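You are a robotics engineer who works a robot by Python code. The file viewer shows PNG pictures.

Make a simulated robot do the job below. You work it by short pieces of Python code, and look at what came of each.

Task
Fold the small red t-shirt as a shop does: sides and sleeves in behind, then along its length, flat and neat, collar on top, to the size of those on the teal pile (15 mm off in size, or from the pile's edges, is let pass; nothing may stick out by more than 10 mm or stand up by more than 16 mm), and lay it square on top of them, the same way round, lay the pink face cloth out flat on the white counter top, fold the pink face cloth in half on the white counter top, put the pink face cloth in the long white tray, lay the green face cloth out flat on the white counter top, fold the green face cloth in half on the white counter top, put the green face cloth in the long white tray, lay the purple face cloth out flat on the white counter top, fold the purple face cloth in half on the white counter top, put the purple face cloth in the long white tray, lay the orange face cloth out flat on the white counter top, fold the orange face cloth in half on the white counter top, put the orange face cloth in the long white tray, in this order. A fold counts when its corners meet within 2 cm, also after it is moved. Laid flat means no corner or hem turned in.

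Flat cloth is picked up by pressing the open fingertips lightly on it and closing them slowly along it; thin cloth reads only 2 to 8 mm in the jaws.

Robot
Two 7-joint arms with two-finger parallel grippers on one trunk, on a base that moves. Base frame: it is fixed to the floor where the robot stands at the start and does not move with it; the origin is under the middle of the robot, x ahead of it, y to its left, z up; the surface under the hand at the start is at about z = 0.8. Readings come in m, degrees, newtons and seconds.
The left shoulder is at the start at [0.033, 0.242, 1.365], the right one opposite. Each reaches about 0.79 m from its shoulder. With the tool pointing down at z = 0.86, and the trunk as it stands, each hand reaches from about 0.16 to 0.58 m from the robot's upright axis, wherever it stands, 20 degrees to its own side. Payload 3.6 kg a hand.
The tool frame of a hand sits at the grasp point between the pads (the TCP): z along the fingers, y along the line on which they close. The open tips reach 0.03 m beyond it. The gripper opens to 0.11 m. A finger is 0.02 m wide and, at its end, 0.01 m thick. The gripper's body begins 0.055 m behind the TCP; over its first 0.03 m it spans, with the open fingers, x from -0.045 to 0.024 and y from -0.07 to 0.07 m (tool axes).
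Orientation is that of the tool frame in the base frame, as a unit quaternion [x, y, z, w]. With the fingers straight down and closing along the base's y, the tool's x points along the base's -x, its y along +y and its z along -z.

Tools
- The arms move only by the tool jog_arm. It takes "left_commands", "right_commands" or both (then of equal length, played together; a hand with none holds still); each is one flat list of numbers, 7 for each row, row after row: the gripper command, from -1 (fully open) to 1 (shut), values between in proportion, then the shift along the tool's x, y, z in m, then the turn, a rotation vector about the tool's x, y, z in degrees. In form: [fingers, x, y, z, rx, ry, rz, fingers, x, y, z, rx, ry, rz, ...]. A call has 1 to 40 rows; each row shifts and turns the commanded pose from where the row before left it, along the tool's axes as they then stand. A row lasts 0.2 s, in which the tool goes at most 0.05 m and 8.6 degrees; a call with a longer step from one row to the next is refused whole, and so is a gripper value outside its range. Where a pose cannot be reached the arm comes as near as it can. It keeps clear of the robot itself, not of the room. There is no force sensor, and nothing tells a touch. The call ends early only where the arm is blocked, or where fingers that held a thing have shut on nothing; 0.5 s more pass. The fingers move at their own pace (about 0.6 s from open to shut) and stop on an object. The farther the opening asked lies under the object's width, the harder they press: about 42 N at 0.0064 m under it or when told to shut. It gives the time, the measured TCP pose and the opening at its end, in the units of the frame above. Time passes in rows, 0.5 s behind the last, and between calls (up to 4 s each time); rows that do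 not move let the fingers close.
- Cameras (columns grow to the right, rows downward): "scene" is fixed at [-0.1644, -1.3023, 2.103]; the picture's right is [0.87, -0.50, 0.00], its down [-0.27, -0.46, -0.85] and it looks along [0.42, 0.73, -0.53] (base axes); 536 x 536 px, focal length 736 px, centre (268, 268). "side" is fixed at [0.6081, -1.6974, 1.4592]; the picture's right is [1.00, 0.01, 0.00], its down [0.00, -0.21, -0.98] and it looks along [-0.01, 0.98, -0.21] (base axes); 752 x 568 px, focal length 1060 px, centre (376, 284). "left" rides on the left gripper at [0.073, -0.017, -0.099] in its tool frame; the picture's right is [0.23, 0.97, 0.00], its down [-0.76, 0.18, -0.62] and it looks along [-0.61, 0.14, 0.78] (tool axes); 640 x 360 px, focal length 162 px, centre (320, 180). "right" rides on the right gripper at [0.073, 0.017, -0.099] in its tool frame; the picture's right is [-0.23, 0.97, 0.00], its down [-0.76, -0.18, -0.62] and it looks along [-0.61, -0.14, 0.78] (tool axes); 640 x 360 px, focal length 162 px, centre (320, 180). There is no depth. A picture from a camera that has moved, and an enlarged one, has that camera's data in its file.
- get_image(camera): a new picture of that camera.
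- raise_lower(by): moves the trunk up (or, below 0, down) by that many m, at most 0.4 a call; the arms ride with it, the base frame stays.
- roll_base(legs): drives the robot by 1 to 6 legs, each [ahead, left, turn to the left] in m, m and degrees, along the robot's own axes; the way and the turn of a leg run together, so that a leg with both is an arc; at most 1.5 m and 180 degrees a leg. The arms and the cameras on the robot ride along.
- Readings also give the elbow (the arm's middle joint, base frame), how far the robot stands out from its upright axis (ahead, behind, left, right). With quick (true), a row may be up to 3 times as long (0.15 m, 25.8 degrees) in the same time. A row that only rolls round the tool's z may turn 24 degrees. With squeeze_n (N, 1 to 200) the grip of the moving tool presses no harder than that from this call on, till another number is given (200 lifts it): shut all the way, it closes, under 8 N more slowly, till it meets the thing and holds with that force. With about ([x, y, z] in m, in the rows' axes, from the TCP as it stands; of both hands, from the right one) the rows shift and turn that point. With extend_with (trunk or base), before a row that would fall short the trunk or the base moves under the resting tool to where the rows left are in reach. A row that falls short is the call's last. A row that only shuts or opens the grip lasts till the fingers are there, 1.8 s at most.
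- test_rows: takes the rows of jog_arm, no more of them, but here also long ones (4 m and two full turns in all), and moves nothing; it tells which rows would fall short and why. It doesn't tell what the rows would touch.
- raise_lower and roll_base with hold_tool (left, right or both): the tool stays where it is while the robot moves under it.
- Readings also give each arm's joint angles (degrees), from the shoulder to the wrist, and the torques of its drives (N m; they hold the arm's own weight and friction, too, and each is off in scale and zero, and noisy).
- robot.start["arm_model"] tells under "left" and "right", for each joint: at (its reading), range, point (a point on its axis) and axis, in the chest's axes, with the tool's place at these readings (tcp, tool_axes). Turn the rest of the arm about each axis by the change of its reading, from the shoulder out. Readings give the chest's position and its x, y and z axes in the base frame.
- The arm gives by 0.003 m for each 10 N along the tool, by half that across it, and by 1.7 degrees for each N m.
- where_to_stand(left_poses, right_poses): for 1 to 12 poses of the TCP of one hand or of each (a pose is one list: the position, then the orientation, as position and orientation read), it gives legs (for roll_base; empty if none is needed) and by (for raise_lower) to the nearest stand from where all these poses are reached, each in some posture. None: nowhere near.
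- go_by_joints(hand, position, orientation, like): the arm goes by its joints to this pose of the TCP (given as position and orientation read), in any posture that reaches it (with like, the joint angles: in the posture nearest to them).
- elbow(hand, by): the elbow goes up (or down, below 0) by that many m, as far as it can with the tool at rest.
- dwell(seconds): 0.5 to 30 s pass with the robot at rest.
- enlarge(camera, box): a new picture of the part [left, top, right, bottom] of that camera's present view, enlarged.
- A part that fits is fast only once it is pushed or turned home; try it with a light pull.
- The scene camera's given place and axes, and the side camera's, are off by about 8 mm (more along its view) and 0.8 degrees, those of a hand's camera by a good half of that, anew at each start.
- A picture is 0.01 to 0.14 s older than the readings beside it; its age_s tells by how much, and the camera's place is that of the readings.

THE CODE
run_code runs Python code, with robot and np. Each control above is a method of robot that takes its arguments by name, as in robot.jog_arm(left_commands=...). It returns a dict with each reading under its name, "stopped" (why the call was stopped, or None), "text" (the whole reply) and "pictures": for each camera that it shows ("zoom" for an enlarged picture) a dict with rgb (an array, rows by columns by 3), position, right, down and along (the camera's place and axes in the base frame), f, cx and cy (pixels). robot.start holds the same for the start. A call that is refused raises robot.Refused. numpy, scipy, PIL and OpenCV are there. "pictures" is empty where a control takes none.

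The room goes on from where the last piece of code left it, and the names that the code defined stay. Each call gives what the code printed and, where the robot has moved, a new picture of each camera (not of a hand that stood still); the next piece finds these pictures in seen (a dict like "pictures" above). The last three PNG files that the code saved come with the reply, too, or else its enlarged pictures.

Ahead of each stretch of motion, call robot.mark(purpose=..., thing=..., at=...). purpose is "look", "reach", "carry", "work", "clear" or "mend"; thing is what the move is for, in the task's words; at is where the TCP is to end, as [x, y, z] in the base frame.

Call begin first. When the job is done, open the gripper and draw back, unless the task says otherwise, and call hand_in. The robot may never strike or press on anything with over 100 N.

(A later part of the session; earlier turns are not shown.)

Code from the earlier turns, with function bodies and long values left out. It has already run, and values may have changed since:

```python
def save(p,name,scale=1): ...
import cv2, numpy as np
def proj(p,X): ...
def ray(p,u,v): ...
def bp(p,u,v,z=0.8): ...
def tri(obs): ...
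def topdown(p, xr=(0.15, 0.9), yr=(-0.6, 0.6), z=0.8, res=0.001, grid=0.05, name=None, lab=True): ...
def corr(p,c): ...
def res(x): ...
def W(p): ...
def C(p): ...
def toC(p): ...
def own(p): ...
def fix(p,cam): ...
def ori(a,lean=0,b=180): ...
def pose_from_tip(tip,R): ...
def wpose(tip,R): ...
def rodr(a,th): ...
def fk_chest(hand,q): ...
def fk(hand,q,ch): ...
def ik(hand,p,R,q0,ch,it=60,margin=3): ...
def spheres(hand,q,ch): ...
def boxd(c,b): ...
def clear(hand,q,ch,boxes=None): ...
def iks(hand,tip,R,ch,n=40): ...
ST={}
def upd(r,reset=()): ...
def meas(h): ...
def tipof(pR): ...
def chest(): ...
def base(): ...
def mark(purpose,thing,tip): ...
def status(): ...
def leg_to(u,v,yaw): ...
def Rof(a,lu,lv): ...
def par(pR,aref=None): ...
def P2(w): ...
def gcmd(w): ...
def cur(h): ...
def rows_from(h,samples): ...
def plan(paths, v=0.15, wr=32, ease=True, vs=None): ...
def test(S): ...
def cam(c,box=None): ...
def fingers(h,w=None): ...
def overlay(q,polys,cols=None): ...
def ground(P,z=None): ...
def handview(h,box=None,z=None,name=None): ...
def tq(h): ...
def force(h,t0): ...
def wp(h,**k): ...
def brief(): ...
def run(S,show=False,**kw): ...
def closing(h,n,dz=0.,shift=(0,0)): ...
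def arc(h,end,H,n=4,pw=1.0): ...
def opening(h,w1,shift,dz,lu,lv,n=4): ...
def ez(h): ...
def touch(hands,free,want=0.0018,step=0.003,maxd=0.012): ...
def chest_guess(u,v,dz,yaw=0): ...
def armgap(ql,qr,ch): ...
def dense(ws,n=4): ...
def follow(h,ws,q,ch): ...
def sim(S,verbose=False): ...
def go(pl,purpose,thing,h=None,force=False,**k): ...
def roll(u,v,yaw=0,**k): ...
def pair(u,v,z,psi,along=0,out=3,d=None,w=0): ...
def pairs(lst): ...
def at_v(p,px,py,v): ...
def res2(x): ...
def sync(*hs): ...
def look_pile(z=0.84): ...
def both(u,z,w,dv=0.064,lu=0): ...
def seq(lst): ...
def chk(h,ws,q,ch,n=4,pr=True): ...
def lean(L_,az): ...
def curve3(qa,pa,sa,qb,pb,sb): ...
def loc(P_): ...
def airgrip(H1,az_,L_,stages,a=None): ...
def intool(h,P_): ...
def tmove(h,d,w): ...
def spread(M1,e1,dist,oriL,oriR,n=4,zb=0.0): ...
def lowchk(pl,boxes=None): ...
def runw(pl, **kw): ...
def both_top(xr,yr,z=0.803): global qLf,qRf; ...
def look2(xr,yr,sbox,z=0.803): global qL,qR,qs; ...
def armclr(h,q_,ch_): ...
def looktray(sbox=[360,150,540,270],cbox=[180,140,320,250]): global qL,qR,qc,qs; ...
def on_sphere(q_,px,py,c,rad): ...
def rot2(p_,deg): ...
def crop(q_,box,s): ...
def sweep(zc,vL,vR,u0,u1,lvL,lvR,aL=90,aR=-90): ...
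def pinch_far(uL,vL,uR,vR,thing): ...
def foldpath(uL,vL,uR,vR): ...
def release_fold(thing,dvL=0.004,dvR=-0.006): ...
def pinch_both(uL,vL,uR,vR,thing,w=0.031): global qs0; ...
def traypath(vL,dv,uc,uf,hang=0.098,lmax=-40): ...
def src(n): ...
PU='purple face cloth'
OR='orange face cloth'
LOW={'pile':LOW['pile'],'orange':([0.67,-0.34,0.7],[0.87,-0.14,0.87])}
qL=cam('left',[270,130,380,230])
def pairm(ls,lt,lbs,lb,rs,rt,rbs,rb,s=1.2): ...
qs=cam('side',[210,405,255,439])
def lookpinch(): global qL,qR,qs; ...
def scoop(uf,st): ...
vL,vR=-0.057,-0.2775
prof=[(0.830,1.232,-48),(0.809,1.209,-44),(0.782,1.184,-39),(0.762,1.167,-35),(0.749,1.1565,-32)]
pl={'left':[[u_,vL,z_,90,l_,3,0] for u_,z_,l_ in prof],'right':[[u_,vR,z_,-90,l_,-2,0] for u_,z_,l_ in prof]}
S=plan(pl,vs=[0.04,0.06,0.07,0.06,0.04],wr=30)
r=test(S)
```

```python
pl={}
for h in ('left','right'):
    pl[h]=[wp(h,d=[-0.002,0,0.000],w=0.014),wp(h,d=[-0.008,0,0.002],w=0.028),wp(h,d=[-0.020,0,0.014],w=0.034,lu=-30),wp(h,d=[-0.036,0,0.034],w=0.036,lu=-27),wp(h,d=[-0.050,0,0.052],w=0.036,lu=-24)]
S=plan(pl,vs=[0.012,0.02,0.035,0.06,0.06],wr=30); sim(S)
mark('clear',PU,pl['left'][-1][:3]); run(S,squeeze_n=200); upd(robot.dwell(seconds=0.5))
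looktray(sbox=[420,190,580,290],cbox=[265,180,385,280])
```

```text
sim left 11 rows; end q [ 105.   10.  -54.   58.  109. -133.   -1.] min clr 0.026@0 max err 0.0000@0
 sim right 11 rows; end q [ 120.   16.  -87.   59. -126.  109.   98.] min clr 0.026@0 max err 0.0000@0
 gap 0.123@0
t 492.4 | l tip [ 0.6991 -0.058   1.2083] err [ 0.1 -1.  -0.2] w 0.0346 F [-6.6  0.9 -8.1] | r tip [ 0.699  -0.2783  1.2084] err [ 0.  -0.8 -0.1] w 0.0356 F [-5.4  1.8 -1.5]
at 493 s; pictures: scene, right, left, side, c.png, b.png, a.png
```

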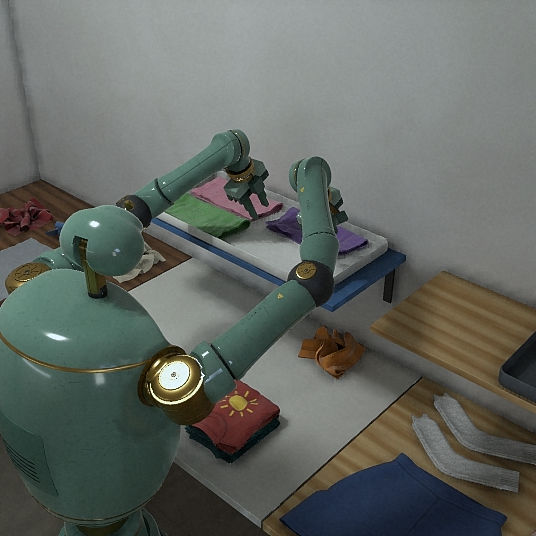

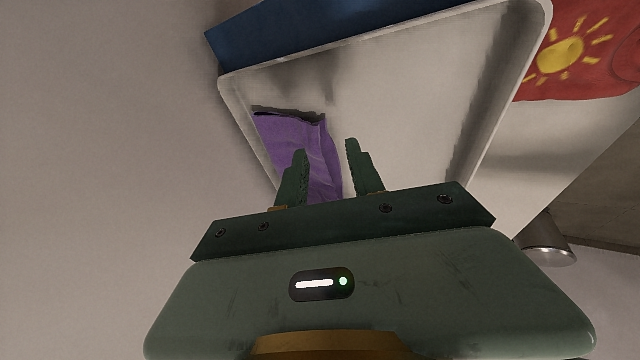

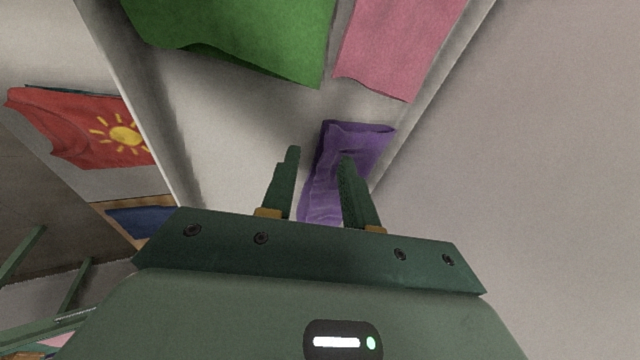

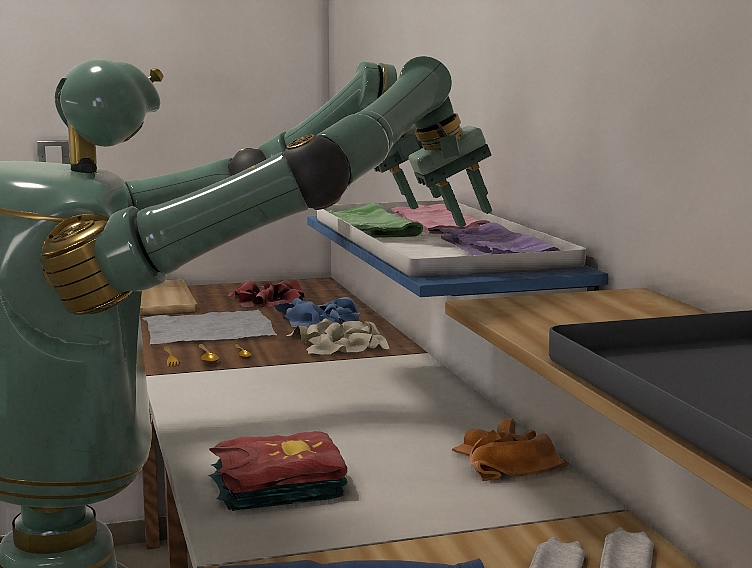

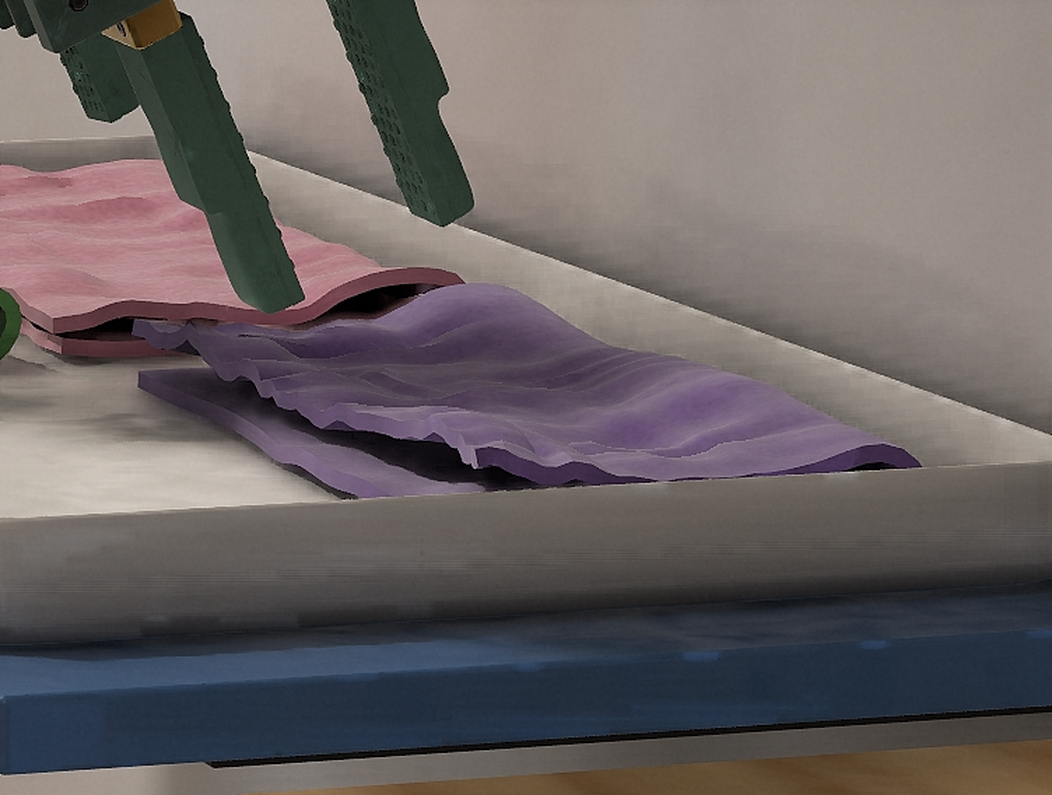

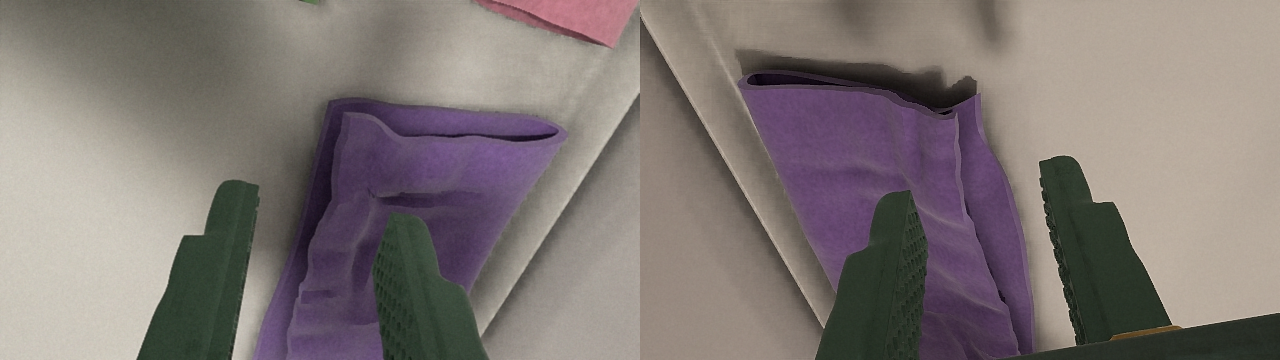

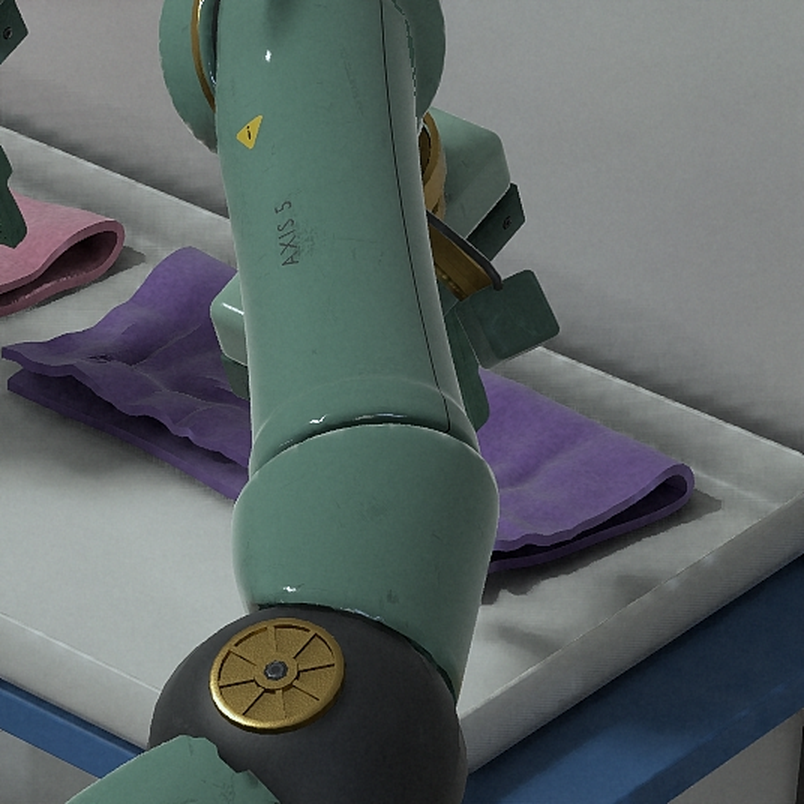

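```python
Lt,e=tri([(qs,134/1.4,326/1.4),(qL,346,115)]); print(Lt,e); Lb,e=tri([(qs,139/1.4,380/1.4),(qL,331,102)]); print(Lb,e, np.linalg.norm(Lt-Lb))
qR2=cam('right',[300,100,350,128]); save(qR2,'b.png',1.6)
qs2=cam('side',[475,235,520,269]); save(qs2,'c.png',1.2)
```

```text
[ 0.7287 -0.0471  1.1591] [np.float64(0.0007), np.float64(0.0007)]
[ 0.7297 -0.0489  1.1446] [np.float64(0.0008), np.float64(0.0008)] 0.014686119014638234
at 493 s; pictures: b.png, c.png
```

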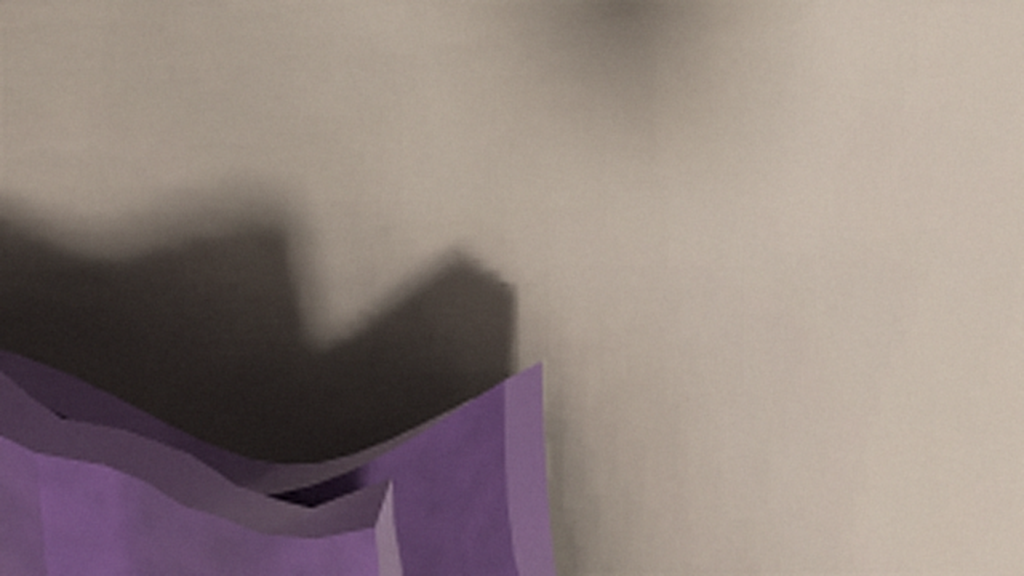

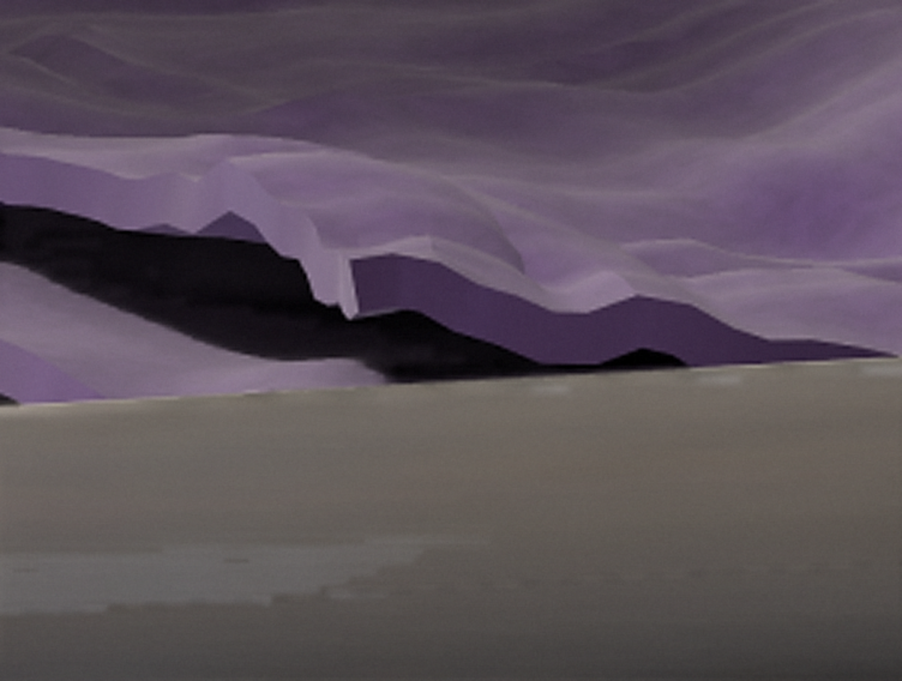

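```python
Rt,e=tri([(qs2,353/1.2,288/1.2),(qR2,383/1.6,505/1.6)]); print(Rt,e)
for z in (1.142,1.144,1.146,1.149,1.152):
    Rb=bp(qR2,524/1.6,371/1.6,z); print(z,np.round(Rb,4),np.round(Rt-Rb,4),np.linalg.norm(Rt-Rb).round(4),'side px',np.round(proj(qs2,Rb)*1.2))
qc=cam('scene',[320,240,360,280]); save(qc,'a.png',1.6)
print(np.round(proj(qc,Rt)*1.6))
```

```text
[ 0.7259 -0.286   1.163 ] [np.float64(0.0016), np.float64(0.0016)]
1.142 [ 0.7241 -0.2842  1.142 ] [ 0.0018 -0.0018  0.021 ] 0.0212 side px [301. 545.]
1.144 [ 0.7231 -0.285   1.144 ] [ 0.0028 -0.001   0.019 ] 0.0193 side px [294. 524.]
1.146 [ 0.7221 -0.2858  1.146 ] [ 0.0038 -0.0002  0.017 ] 0.0174 side px [287. 502.]
1.149 [ 0.7206 -0.287   1.149 ] [0.0053 0.001  0.014 ] 0.015 side px [276. 470.]
1.152 [ 0.7191 -0.2882  1.152 ] [0.0068 0.0023 0.011 ] 0.0131 side px [266. 437.]
[361. 288.]
at 493 s; pictures: a.png
```

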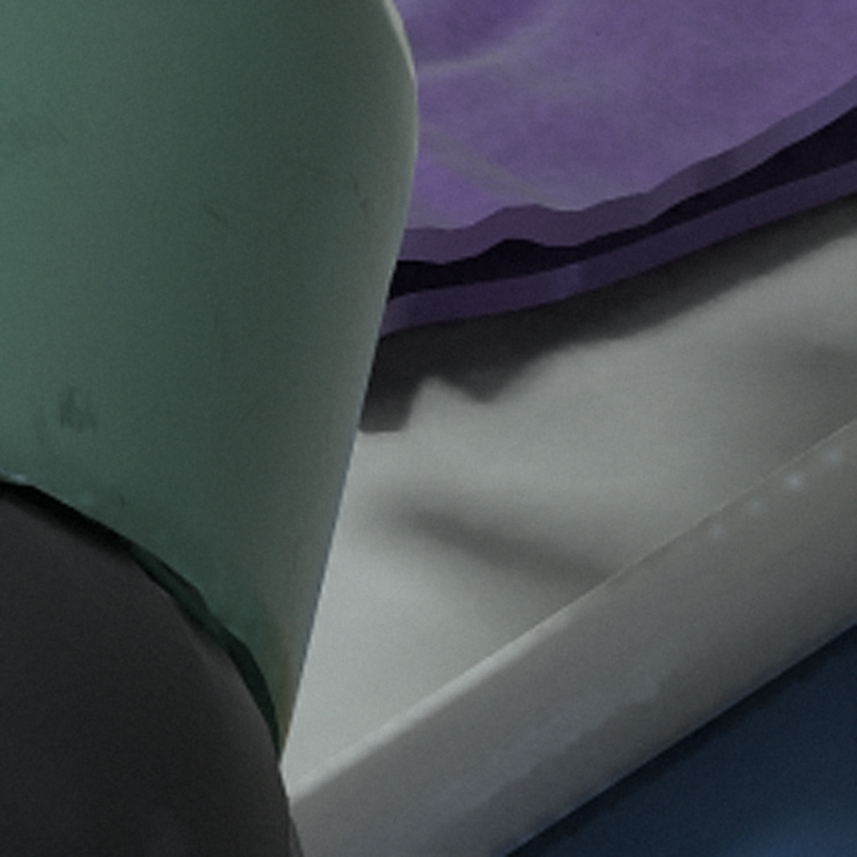

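```python
qs=cam('side',[445,400,575,498]); save(qs,'c.png',1.8)
qc=cam('scene',[290,310,372,392]); save(qc,'a.png',2.2)
```

```text
at 493 s; pictures: c.png, a.png
```

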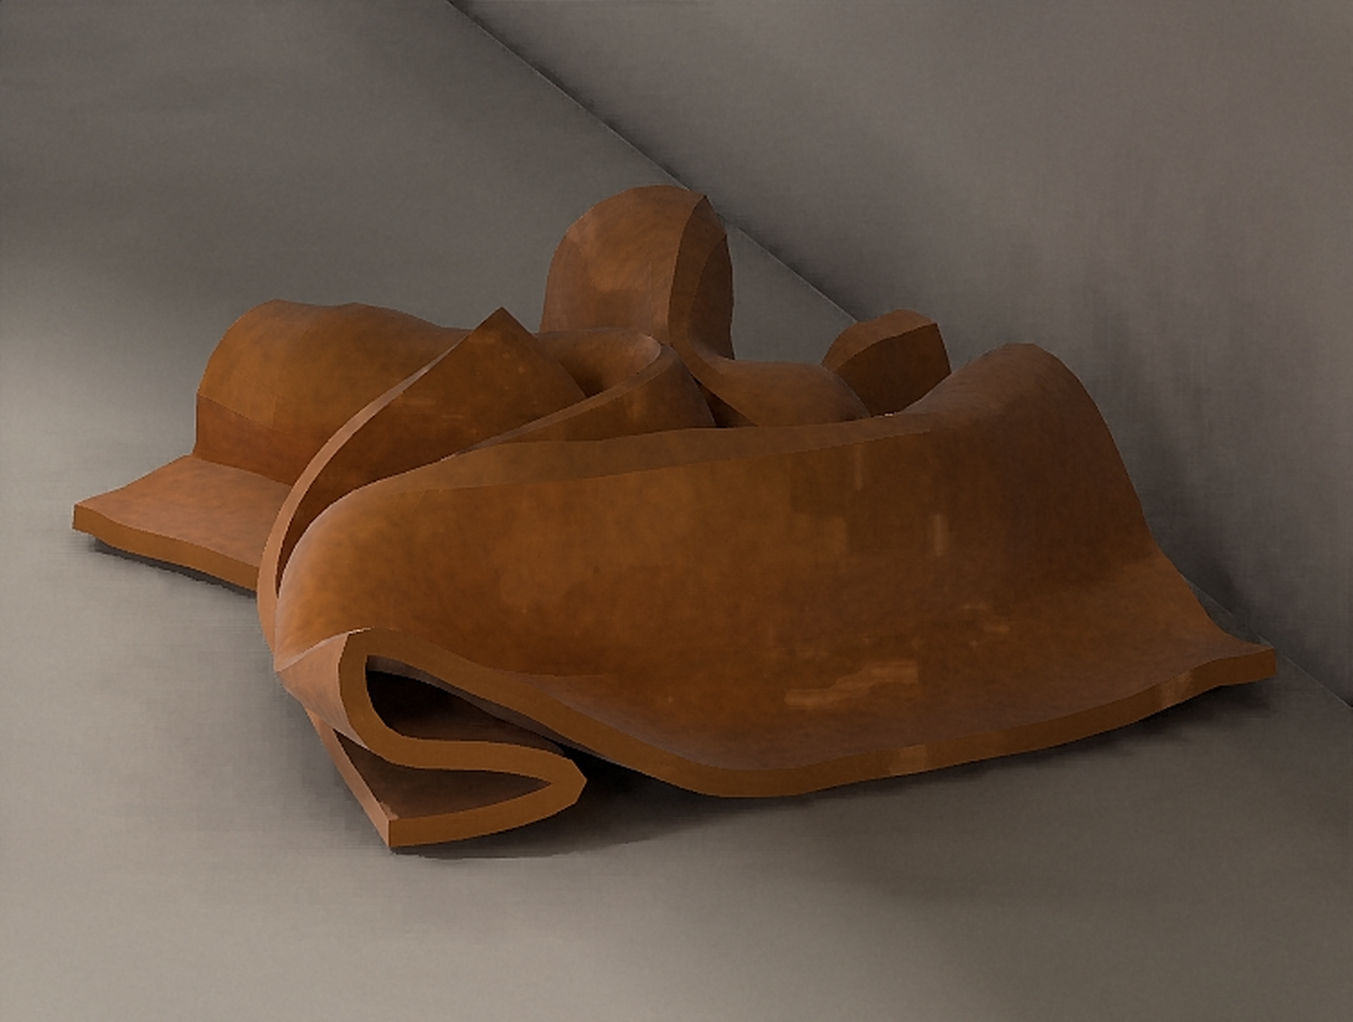

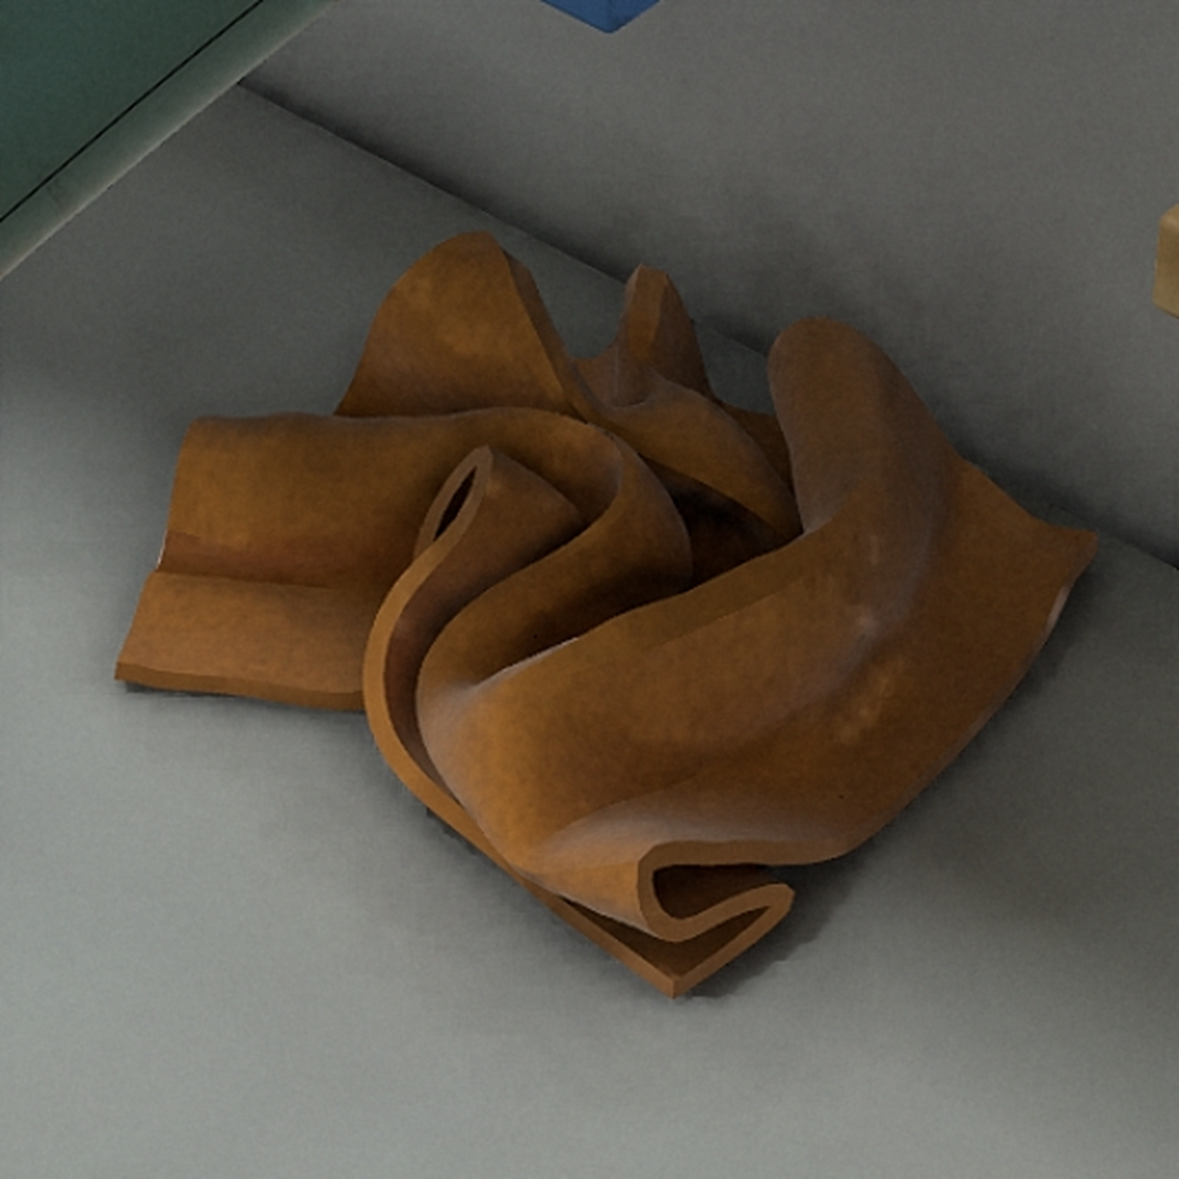

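```python
for n,(s_,c_) in {'A':((75,516),(118,670)),'tab left end':((193,455),(157,572)),'wall top left':((270,300),(196,420)),'B':((391,833),(675,987)),'C':((1274,660),(1095,540)),'peak':((501,308),(487,448)),'peak2':((690,192),(487,233))}.items():
    X,e=tri([(qs,s_[0]/1.8,s_[1]/1.8),(qc,c_[0]/2.2,c_[1]/2.2)]); print(n,np.round(X,4),e)
print('hem A->B')
for X,e in curve3(qs,[(110,530),(160,545),(210,560),(255,577)],1.8,qc,[(118,670),(170,675),(230,682),(290,695),(362,702)],2.2): print(np.round(X,4),round(e,4))
print('wall base',[np.round(bp(qc,x/2.2,y/2.2,0.803),4) for x,y in [(157,572),(230,578),(300,586),(385,590)]])
print('arch',[np.round(X,4) for X,e in curve3(qs,[(265,570),(290,505),(350,425)],1.8,qc,[(440,545),(400,590),(377,640),(372,700),(390,755),(430,795)],2.2)])
topdown(cam('scene',[280,300,380,400]),xr=(0.62,0.88),yr=(-0.38,-0.10),z=0.803,res=0.0003,grid=0.02,name='b.png');
```

```text
A [ 0.7008 -0.1952  0.8017] [np.float64(0.0006), np.float64(0.0006)]
tab left end [ 0.7256 -0.1844  0.8056] [np.float64(0.0003), np.float64(0.0003)]
wall top left [ 0.7414 -0.1794  0.8301] [np.float64(0.0013), np.float64(0.0013)]
B [ 0.7018 -0.3298  0.7997] [np.float64(0.0006), np.float64(0.0006)]
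C [ 0.8594 -0.3119  0.8031] [np.float64(0.0006), np.float64(0.0006)]
peak [ 0.7566 -0.2392  0.8471] [np.float64(0.0004), np.float64(0.0004)]
peak2 [ 0.8083 -0.1978  0.8481] [np.float64(0.001), np.float64(0.001)]
hem A->B
[ 0.7069 -0.1944  0.7979] 0.0
[ 0.7125 -0.2028  0.7978] 0.0
[ 0.7178 -0.2116  0.7978] 0.0
[ 0.722  -0.2207  0.7977] 0.0002
wall base [array([ 0.7285, -0.1822,  0.803 ]), array([ 0.7367, -0.1939,  0.803 ]), array([ 0.744 , -0.2055,  0.803 ]), array([ 0.7542, -0.2186,  0.803 ])]
arch [array([ 0.711 , -0.2525,  0.8121]), array([ 0.7186, -0.2439,  0.8191]), array([ 0.7297, -0.241 ,  0.8303])]
at 493 s; pictures: b.png
```

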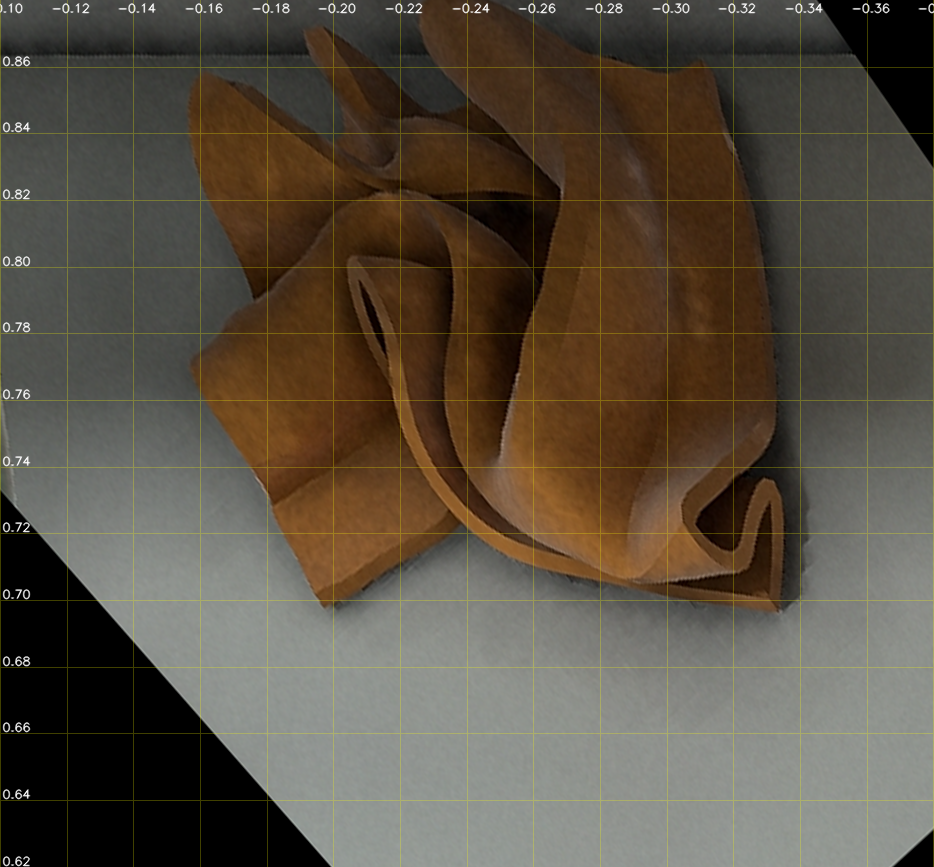

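```python
print({k:v for k,v in ST.items() if 'stand' in k or 'travel' in k}); print(base(),chest()[0])
q0=np.array(ST['left_joint angles'])
for bu,bv,yaw in [(0.05,-0.16,0),(0.066,-0.185,0),(0.05,-0.17,-12),(0.04,-0.16,-20)]:
    ch=chest_guess(bu,bv,-0.17,yaw); print('base',bu,bv,yaw)
    for Ls in (0,8,15,22):
        l_=np.array(lean(Ls,118))+np.array(lean(4,208))
        ws=[list(cur('left')),[0.52,-0.05,1.2,95,-18,4,0.03],[0.47,-0.07,1.0,105,-15,10,0.03],[0.52,-0.10,0.85,115,l_[0]-6,l_[1],0.03],[0.62,-0.16,0.82,118,*l_,0.03],[0.70,-0.20,0.816,118,*l_,0.03],[0.712,-0.20,0.801,118,*l_,0.03]]
        Q,E=follow('left',dense(ws,4),q0,ch)
        print('  Ls',Ls,np.round(l_,1),np.round(Q[-1]).astype(int).tolist(),'err %.4f %.4f'%(E[-5],E[-1]),'clr %.3f %.3f %.3f %.3f'%tuple(clear('left',Q[i],ch) for i in (-13,-9,-5,-1)))
```

```text
{'trunk travel left (down, up)': [-0.309, 0.454], 'stands out': [0.68, 0.3, 0.35, 0.37]}
(np.float64(0.04566080888917407), np.float64(-0.16225874562434628), np.float64(0.0)) [ 0.0981 -0.1606  1.1956]
base 0.05 -0.16 0
  Ls 0 [-3.5 -1.9] [79, -21, -56, 7, 64, -82, -7] err 0.0423 0.0614 clr 0.041 0.018 0.004 0.013
  Ls 8 [-7.3  5.2] [72, -15, -50, 24, 60, -84, -4] err 0.0381 0.0464 clr 0.055 0.020 0.016 0.030
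  Ls 15 [-10.6  11.4] [78, -21, -54, 4, 70, -69, -20] err 0.0082 0.0247 clr 0.069 0.025 0.014 0.023
  Ls 22 [-13.9  17.5] [75, -16, -55, 11, 74, -65, -23] err 0.0000 0.0073 clr 0.083 0.034 0.034 0.034
base 0.066 -0.185 0
  Ls 0 [-3.5 -1.9] [72, -15, -48, 24, 59, -94, 0] err 0.0382 0.0465 clr 0.041 0.018 0.010 0.024
  Ls 8 [-7.3  5.2] [79, -21, -60, 4, 75, -75, -17] err 0.0036 0.0174 clr 0.055 0.020 0.007 0.010
  Ls 15 [-10.6  11.4] [76, -16, -59, 11, 77, -73, -18] err 0.0000 0.0011 clr 0.069 0.025 0.028 0.022
  Ls 22 [-13.9  17.5] [68, -4, -58, 36, 74, -74, -9] err 0.0000 0.0000 clr 0.083 0.034 0.038 0.049
base 0.05 -0.17 -12
  Ls 0 [-3.5 -1.9] [79, -8, -69, 11, 85, -87, -4] err 0.0000 0.0092 clr 0.041 0.018 0.003 0.006
  Ls 8 [-7.3  5.2] [74, 3, -66, 34, 83, -86, 3] err 0.0000 0.0000 clr 0.055 0.020 0.021 0.023
  Ls 15 [-10.6  11.4] [70, 10, -64, 47, 81, -82, 5] err 0.0000 0.0000 clr 0.069 0.025 0.029 0.038
  Ls 22 [-13.9  17.5] [66, 16, -62, 56, 79, -75, 4] err 0.0000 0.0000 clr 0.083 0.034 0.038 0.051
base 0.04 -0.16 -20
  Ls 0 [-3.5 -1.9] [76, 8, -71, 32, 90, -93, 8] err 0.0000 0.0000 clr 0.041 0.018 0.007 0.010
  Ls 8 [-7.3  5.2] [72, 18, -70, 49, 88, -88, 12] err 0.0000 0.0000 clr 0.055 0.020 0.017 0.022
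  Ls 15 [-10.6  11.4] [69, 24, -69, 58, 85, -80, 12] err 0.0000 0.0000 clr 0.069 0.025 0.024 0.032
  Ls 22 [-13.9  17.5] [66, 29, -68, 65, 82, -72, 10] err 0.0000 0.0000 clr 0.083 0.034 0.033 0.041
at 493 s; pictures: none, as the robot has not moved
```

```python
qc=cam('scene',[60,380,320,536]); save(qc,'a.png',1.6)
print(robot.start['text'][:1500])
qR=cam('right',[470,0,640,300]); save(qR,'b.png',1.6)
```

```text
t: 0.0
left_position: [0.4462, 0.3308, 1.401]
left_orientation: [-0.003, 1.0, -0.001, -0.002]
left_width: 0.1102
left_joint angles: [138.2, 48.9, -116.8, 85.7, 163.8, -127.9, 78.6]
left_joint torques: [12.91, -3.86, 5.14, -2.31, -0.15, 0.08, -0.08]
left_elbow: [0.1979, 0.4601, 1.5179]
right_position: [0.3302, -0.1073, 1.3698]
right_orientation: [-0.002, 1.0, -0.003, -0.003]
right_width: 0.1102
right_joint angles: [119.4, 32.2, -83.2, 112.7, -103.4, 124.8, -139.4]
right_joint torques: [11.68, -0.48, 6.63, -4.39, 0.03, 0.04, 0.13]
right_elbow: [0.2791, -0.384, 1.4969]
trunk travel left (down, up): [-0.479, 0.284]
robot x, y, heading: [-0.0039, 0.0005, 0.3]
stands out: [0.5, 0.3, 0.53, 0.45]
chest position: [0.0131, 0.0002, 1.3656]
chest axes: [[0.9994, 0.0, -0.0353], [0.0, 1.0, -0.0001], [0.0353, 0.0001, 0.9994]]
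at 493 s; pictures: a.png, b.png
```

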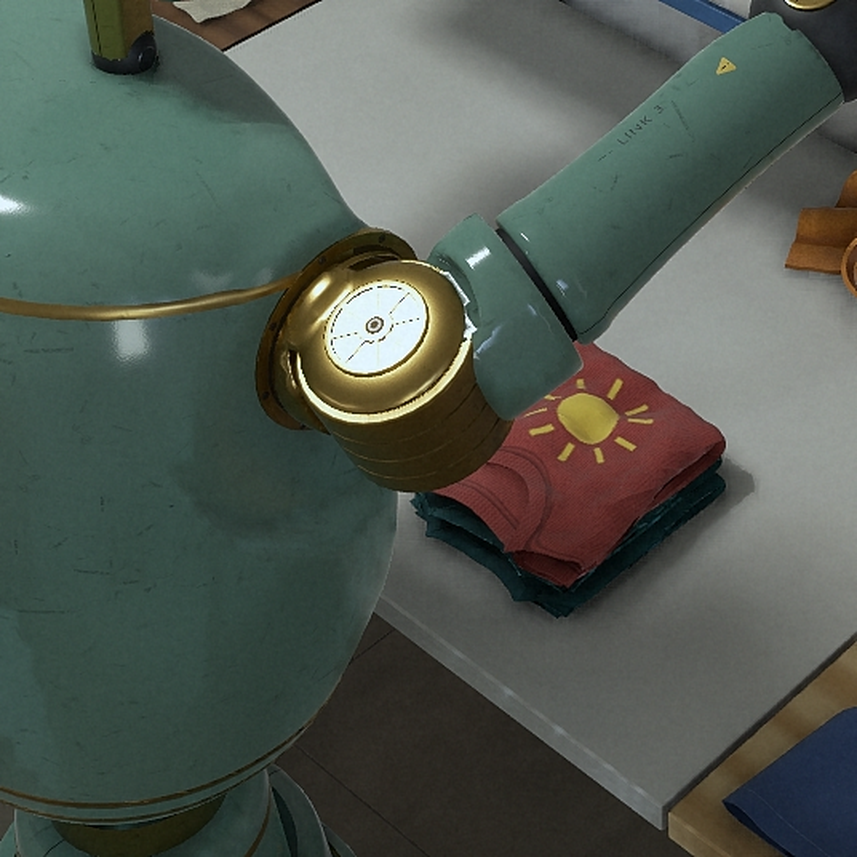

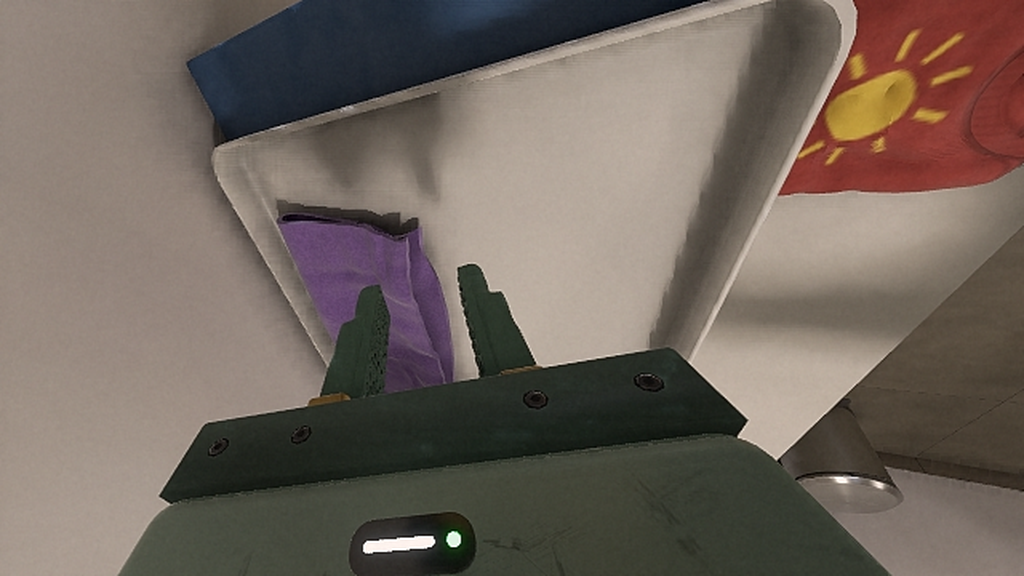

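```python
LOW={'pile':LOW['pile']}
pl={'left':[[0.605,-0.056,1.228,92,-21,4,0.034],[0.520,-0.052,1.190,100,-17,6,0.032],[0.487,-0.055,1.04,110,-14,7,0.030],[0.500,-0.066,0.89,122,-15,9,0.028],[0.570,-0.085,0.826,129,-13,7,0.028]],
    'right':[[0.605,-0.282,1.228,-90,-21,-4,0.036],[0.525,-0.292,1.205,-89,-18,-6,0.036],[0.490,-0.305,1.12,-87,-15,-9,0.036],[0.483,-0.315,1.02,-86,-13,-11,0.036],[0.483,-0.320,0.965,-85,-12,-12,0.036]]}
S=plan(pl,v=0.17,wr=34); sim(S); r=test(S); lowchk(pl)
if 'every row' in r['text']:
    mark('reach',OR,[0.712,-0.2,0.801]); run(S)
    qc=cam('scene',[320,240,360,280]); save(qc,'a.png',1.6)
```

```text
sim left 19 rows; end q [ 63.  24. -70.  94.  81. -99.  42.] min clr 0.030@11 max err 0.0000@0
 sim right 19 rows; end q [  89.   53.  -83.  126. -131.   93.  131.] min clr 0.035@15 max err 0.0000@0
 gap 0.125@0
 test: every row is in reach
left low clr {'pile': 0.055}
right low clr {'pile': 0.165}
t 497.1 | l tip [ 0.5699 -0.0851  0.8262] err [-0.1 -0.1  0.2] w 0.0284 F [ 3.9 -2.4 -6.5] | r tip [ 0.4822 -0.321   0.9655] err [-0.8 -1.   0.5] w 0.0356 F [-2.4  0.5  7.1]
at 497 s; pictures: scene, right, left, side, a.png
```

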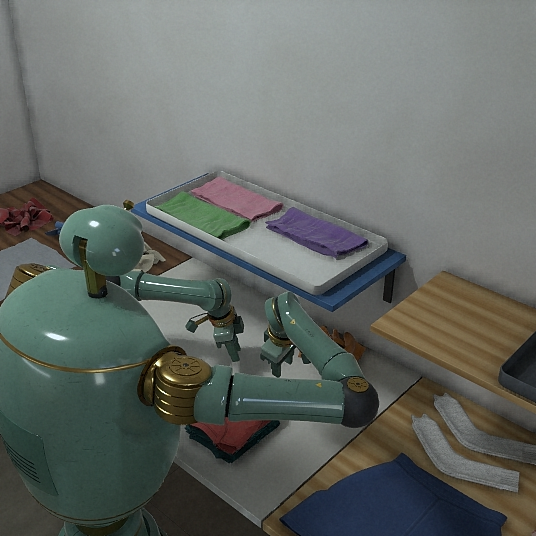

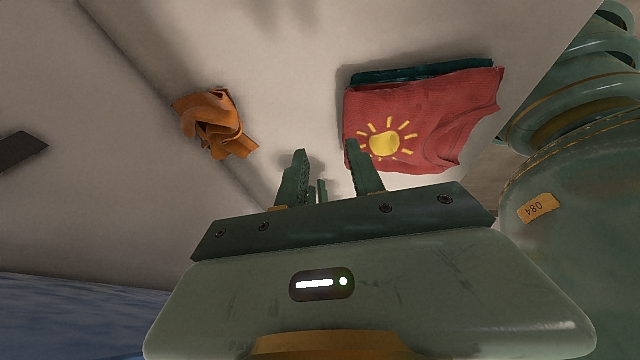

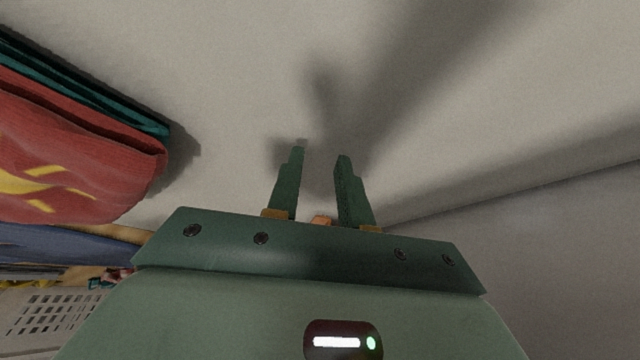

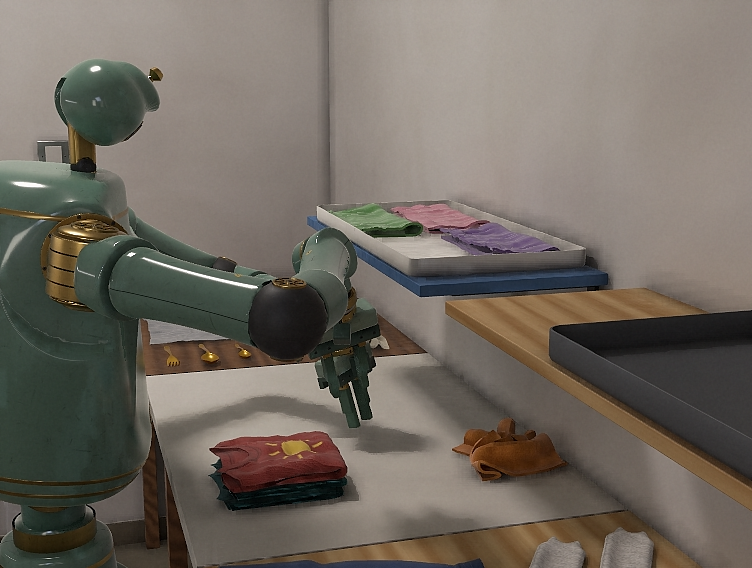

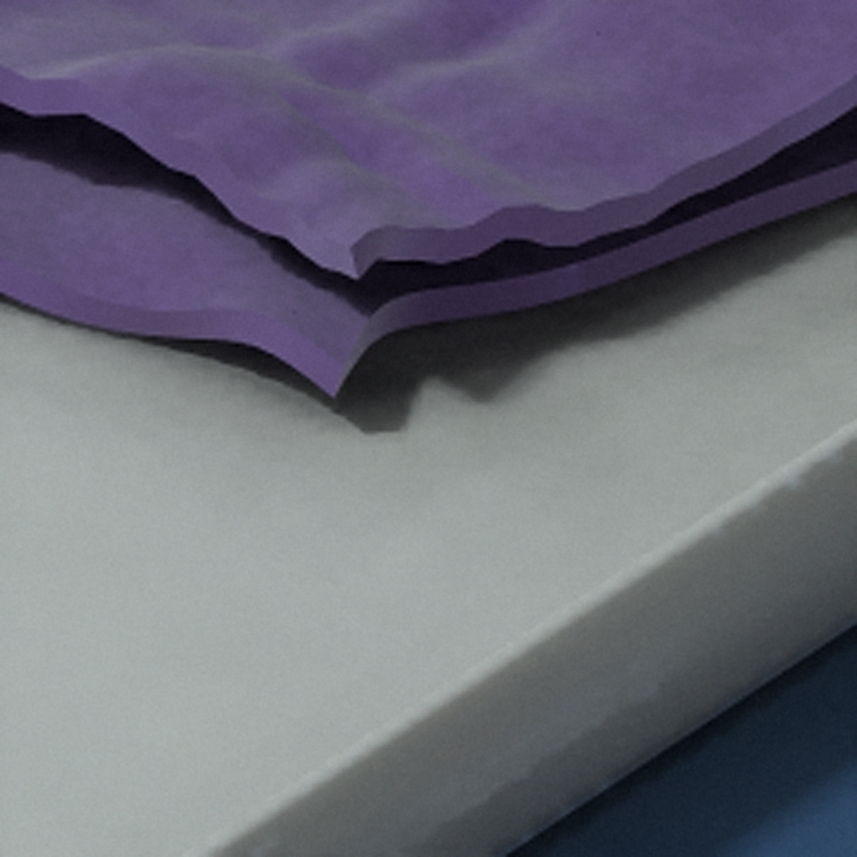

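```python
Rt2,e1=tri([(qc,355/1.6,261/1.6),(qR2,383/1.6,505/1.6)]); Rb2,e2=tri([(qc,333/1.6,383/1.6),(qR2,524/1.6,371/1.6)]); print(Rt2,Rb2,e1,e2,Rt2-Rb2,np.linalg.norm(Rt2-Rb2))
```

```text
[ 0.7198 -0.2893  1.1707] [ 0.7172 -0.2895  1.1556] [np.float64(0.0), np.float64(0.0)] [np.float64(0.0002), np.float64(0.0002)] [0.0026 0.0002 0.0151] 0.01536779879227873
at 497 s; pictures: none, as the robot has not moved
```

```python
roll(0.049,-0.166,-13); sync('left','right'); print(cur('left'),cur('right'))
l_=np.array(lean(10,118))+np.array(lean(4,208)); print(l_)
pl={'left':[[0.640,-0.202,0.822,117,-11,8,0.028],[0.685,-0.204,0.818,118,*l_,0.028],[0.704,-0.201,0.814,118,*l_,0.028]]}
S=plan(pl,vs=[0.09,0.07,0.04],wr=30); sim(S); r=test(S)
```

```text
base [  0.052   -0.1625 -13.1   ]
t 498.6 | l tip [ 0.5763 -0.2092  0.826 ] err [-3.7 -2.1 -0. ] w 0.0284 F [ 2.1 -2.5 -5.4] | r tip [ 0.4378 -0.4191  0.9648] err [-3.9 -3.2 -0.2] w 0.0356 F [-4.3 -0.8  7.8]
[  0.5763  -0.2092   0.826  115.766  -11.0545   9.5141   0.028 ] [  0.4378  -0.4191   0.9648 -97.9379 -14.3855  -8.8679   0.036 ]
[-8.2265  6.9516]
 sim left 11 rows; end q [ 73.  10. -68.  47.  85. -88.  11.] min clr 0.020@2 max err 0.0000@0
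 gap 0.184@0
 test: every row is in reach
at 499 s; pictures: scene, right, left, side
```

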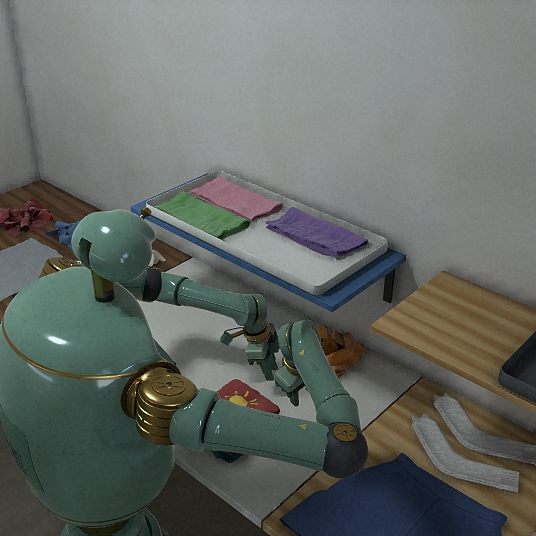

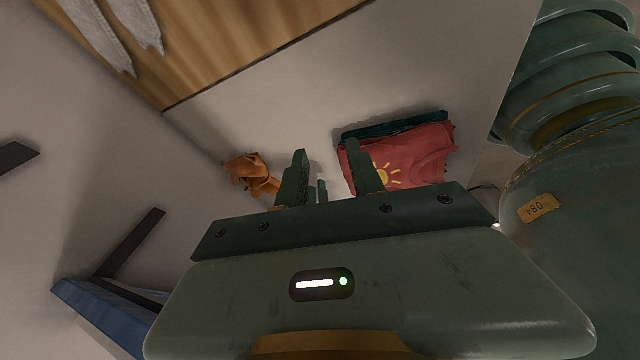

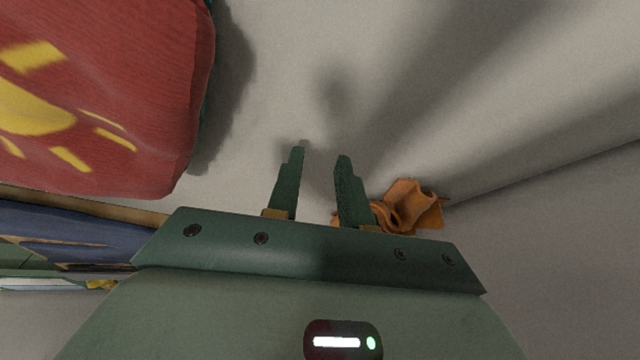

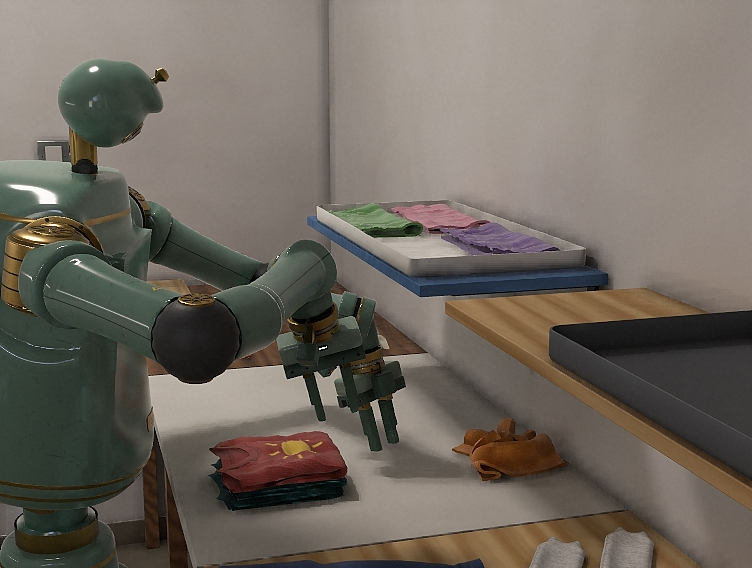

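```python
pl={'left':[[0.640,-0.209,0.821,117,-11,8,0.028],[0.688,-0.209,0.817,118,*l_,0.028],[0.708,-0.2055,0.814,118,*l_,0.028]]}
S=plan(pl,vs=[0.09,0.07,0.04],wr=30); sim(S); run(S)
qL=cam('left',[270,115,380,177]); save(qL,'b.png',1.8)
qs=cam('side',[435,410,505,463]); save(qs,'c.png',1.4)
```

```text
sim left 12 rows; end q [ 73.   8. -68.  43.  85. -87.   9.] min clr 0.019@11 max err 0.0000@0
 gap 0.182@0
t 501.2 | l tip [ 0.7077 -0.2053  0.8142] err [-0.3  0.2  0.2] w 0.0284 F [-0.1 -1.6 -9.1] | r tip [ 0.438  -0.4189  0.9649] err [0.2 0.3 0.1] w 0.0356 F [-3.2  1.5  8.6]
at 501 s; pictures: scene, left, side, b.png, c.png
```

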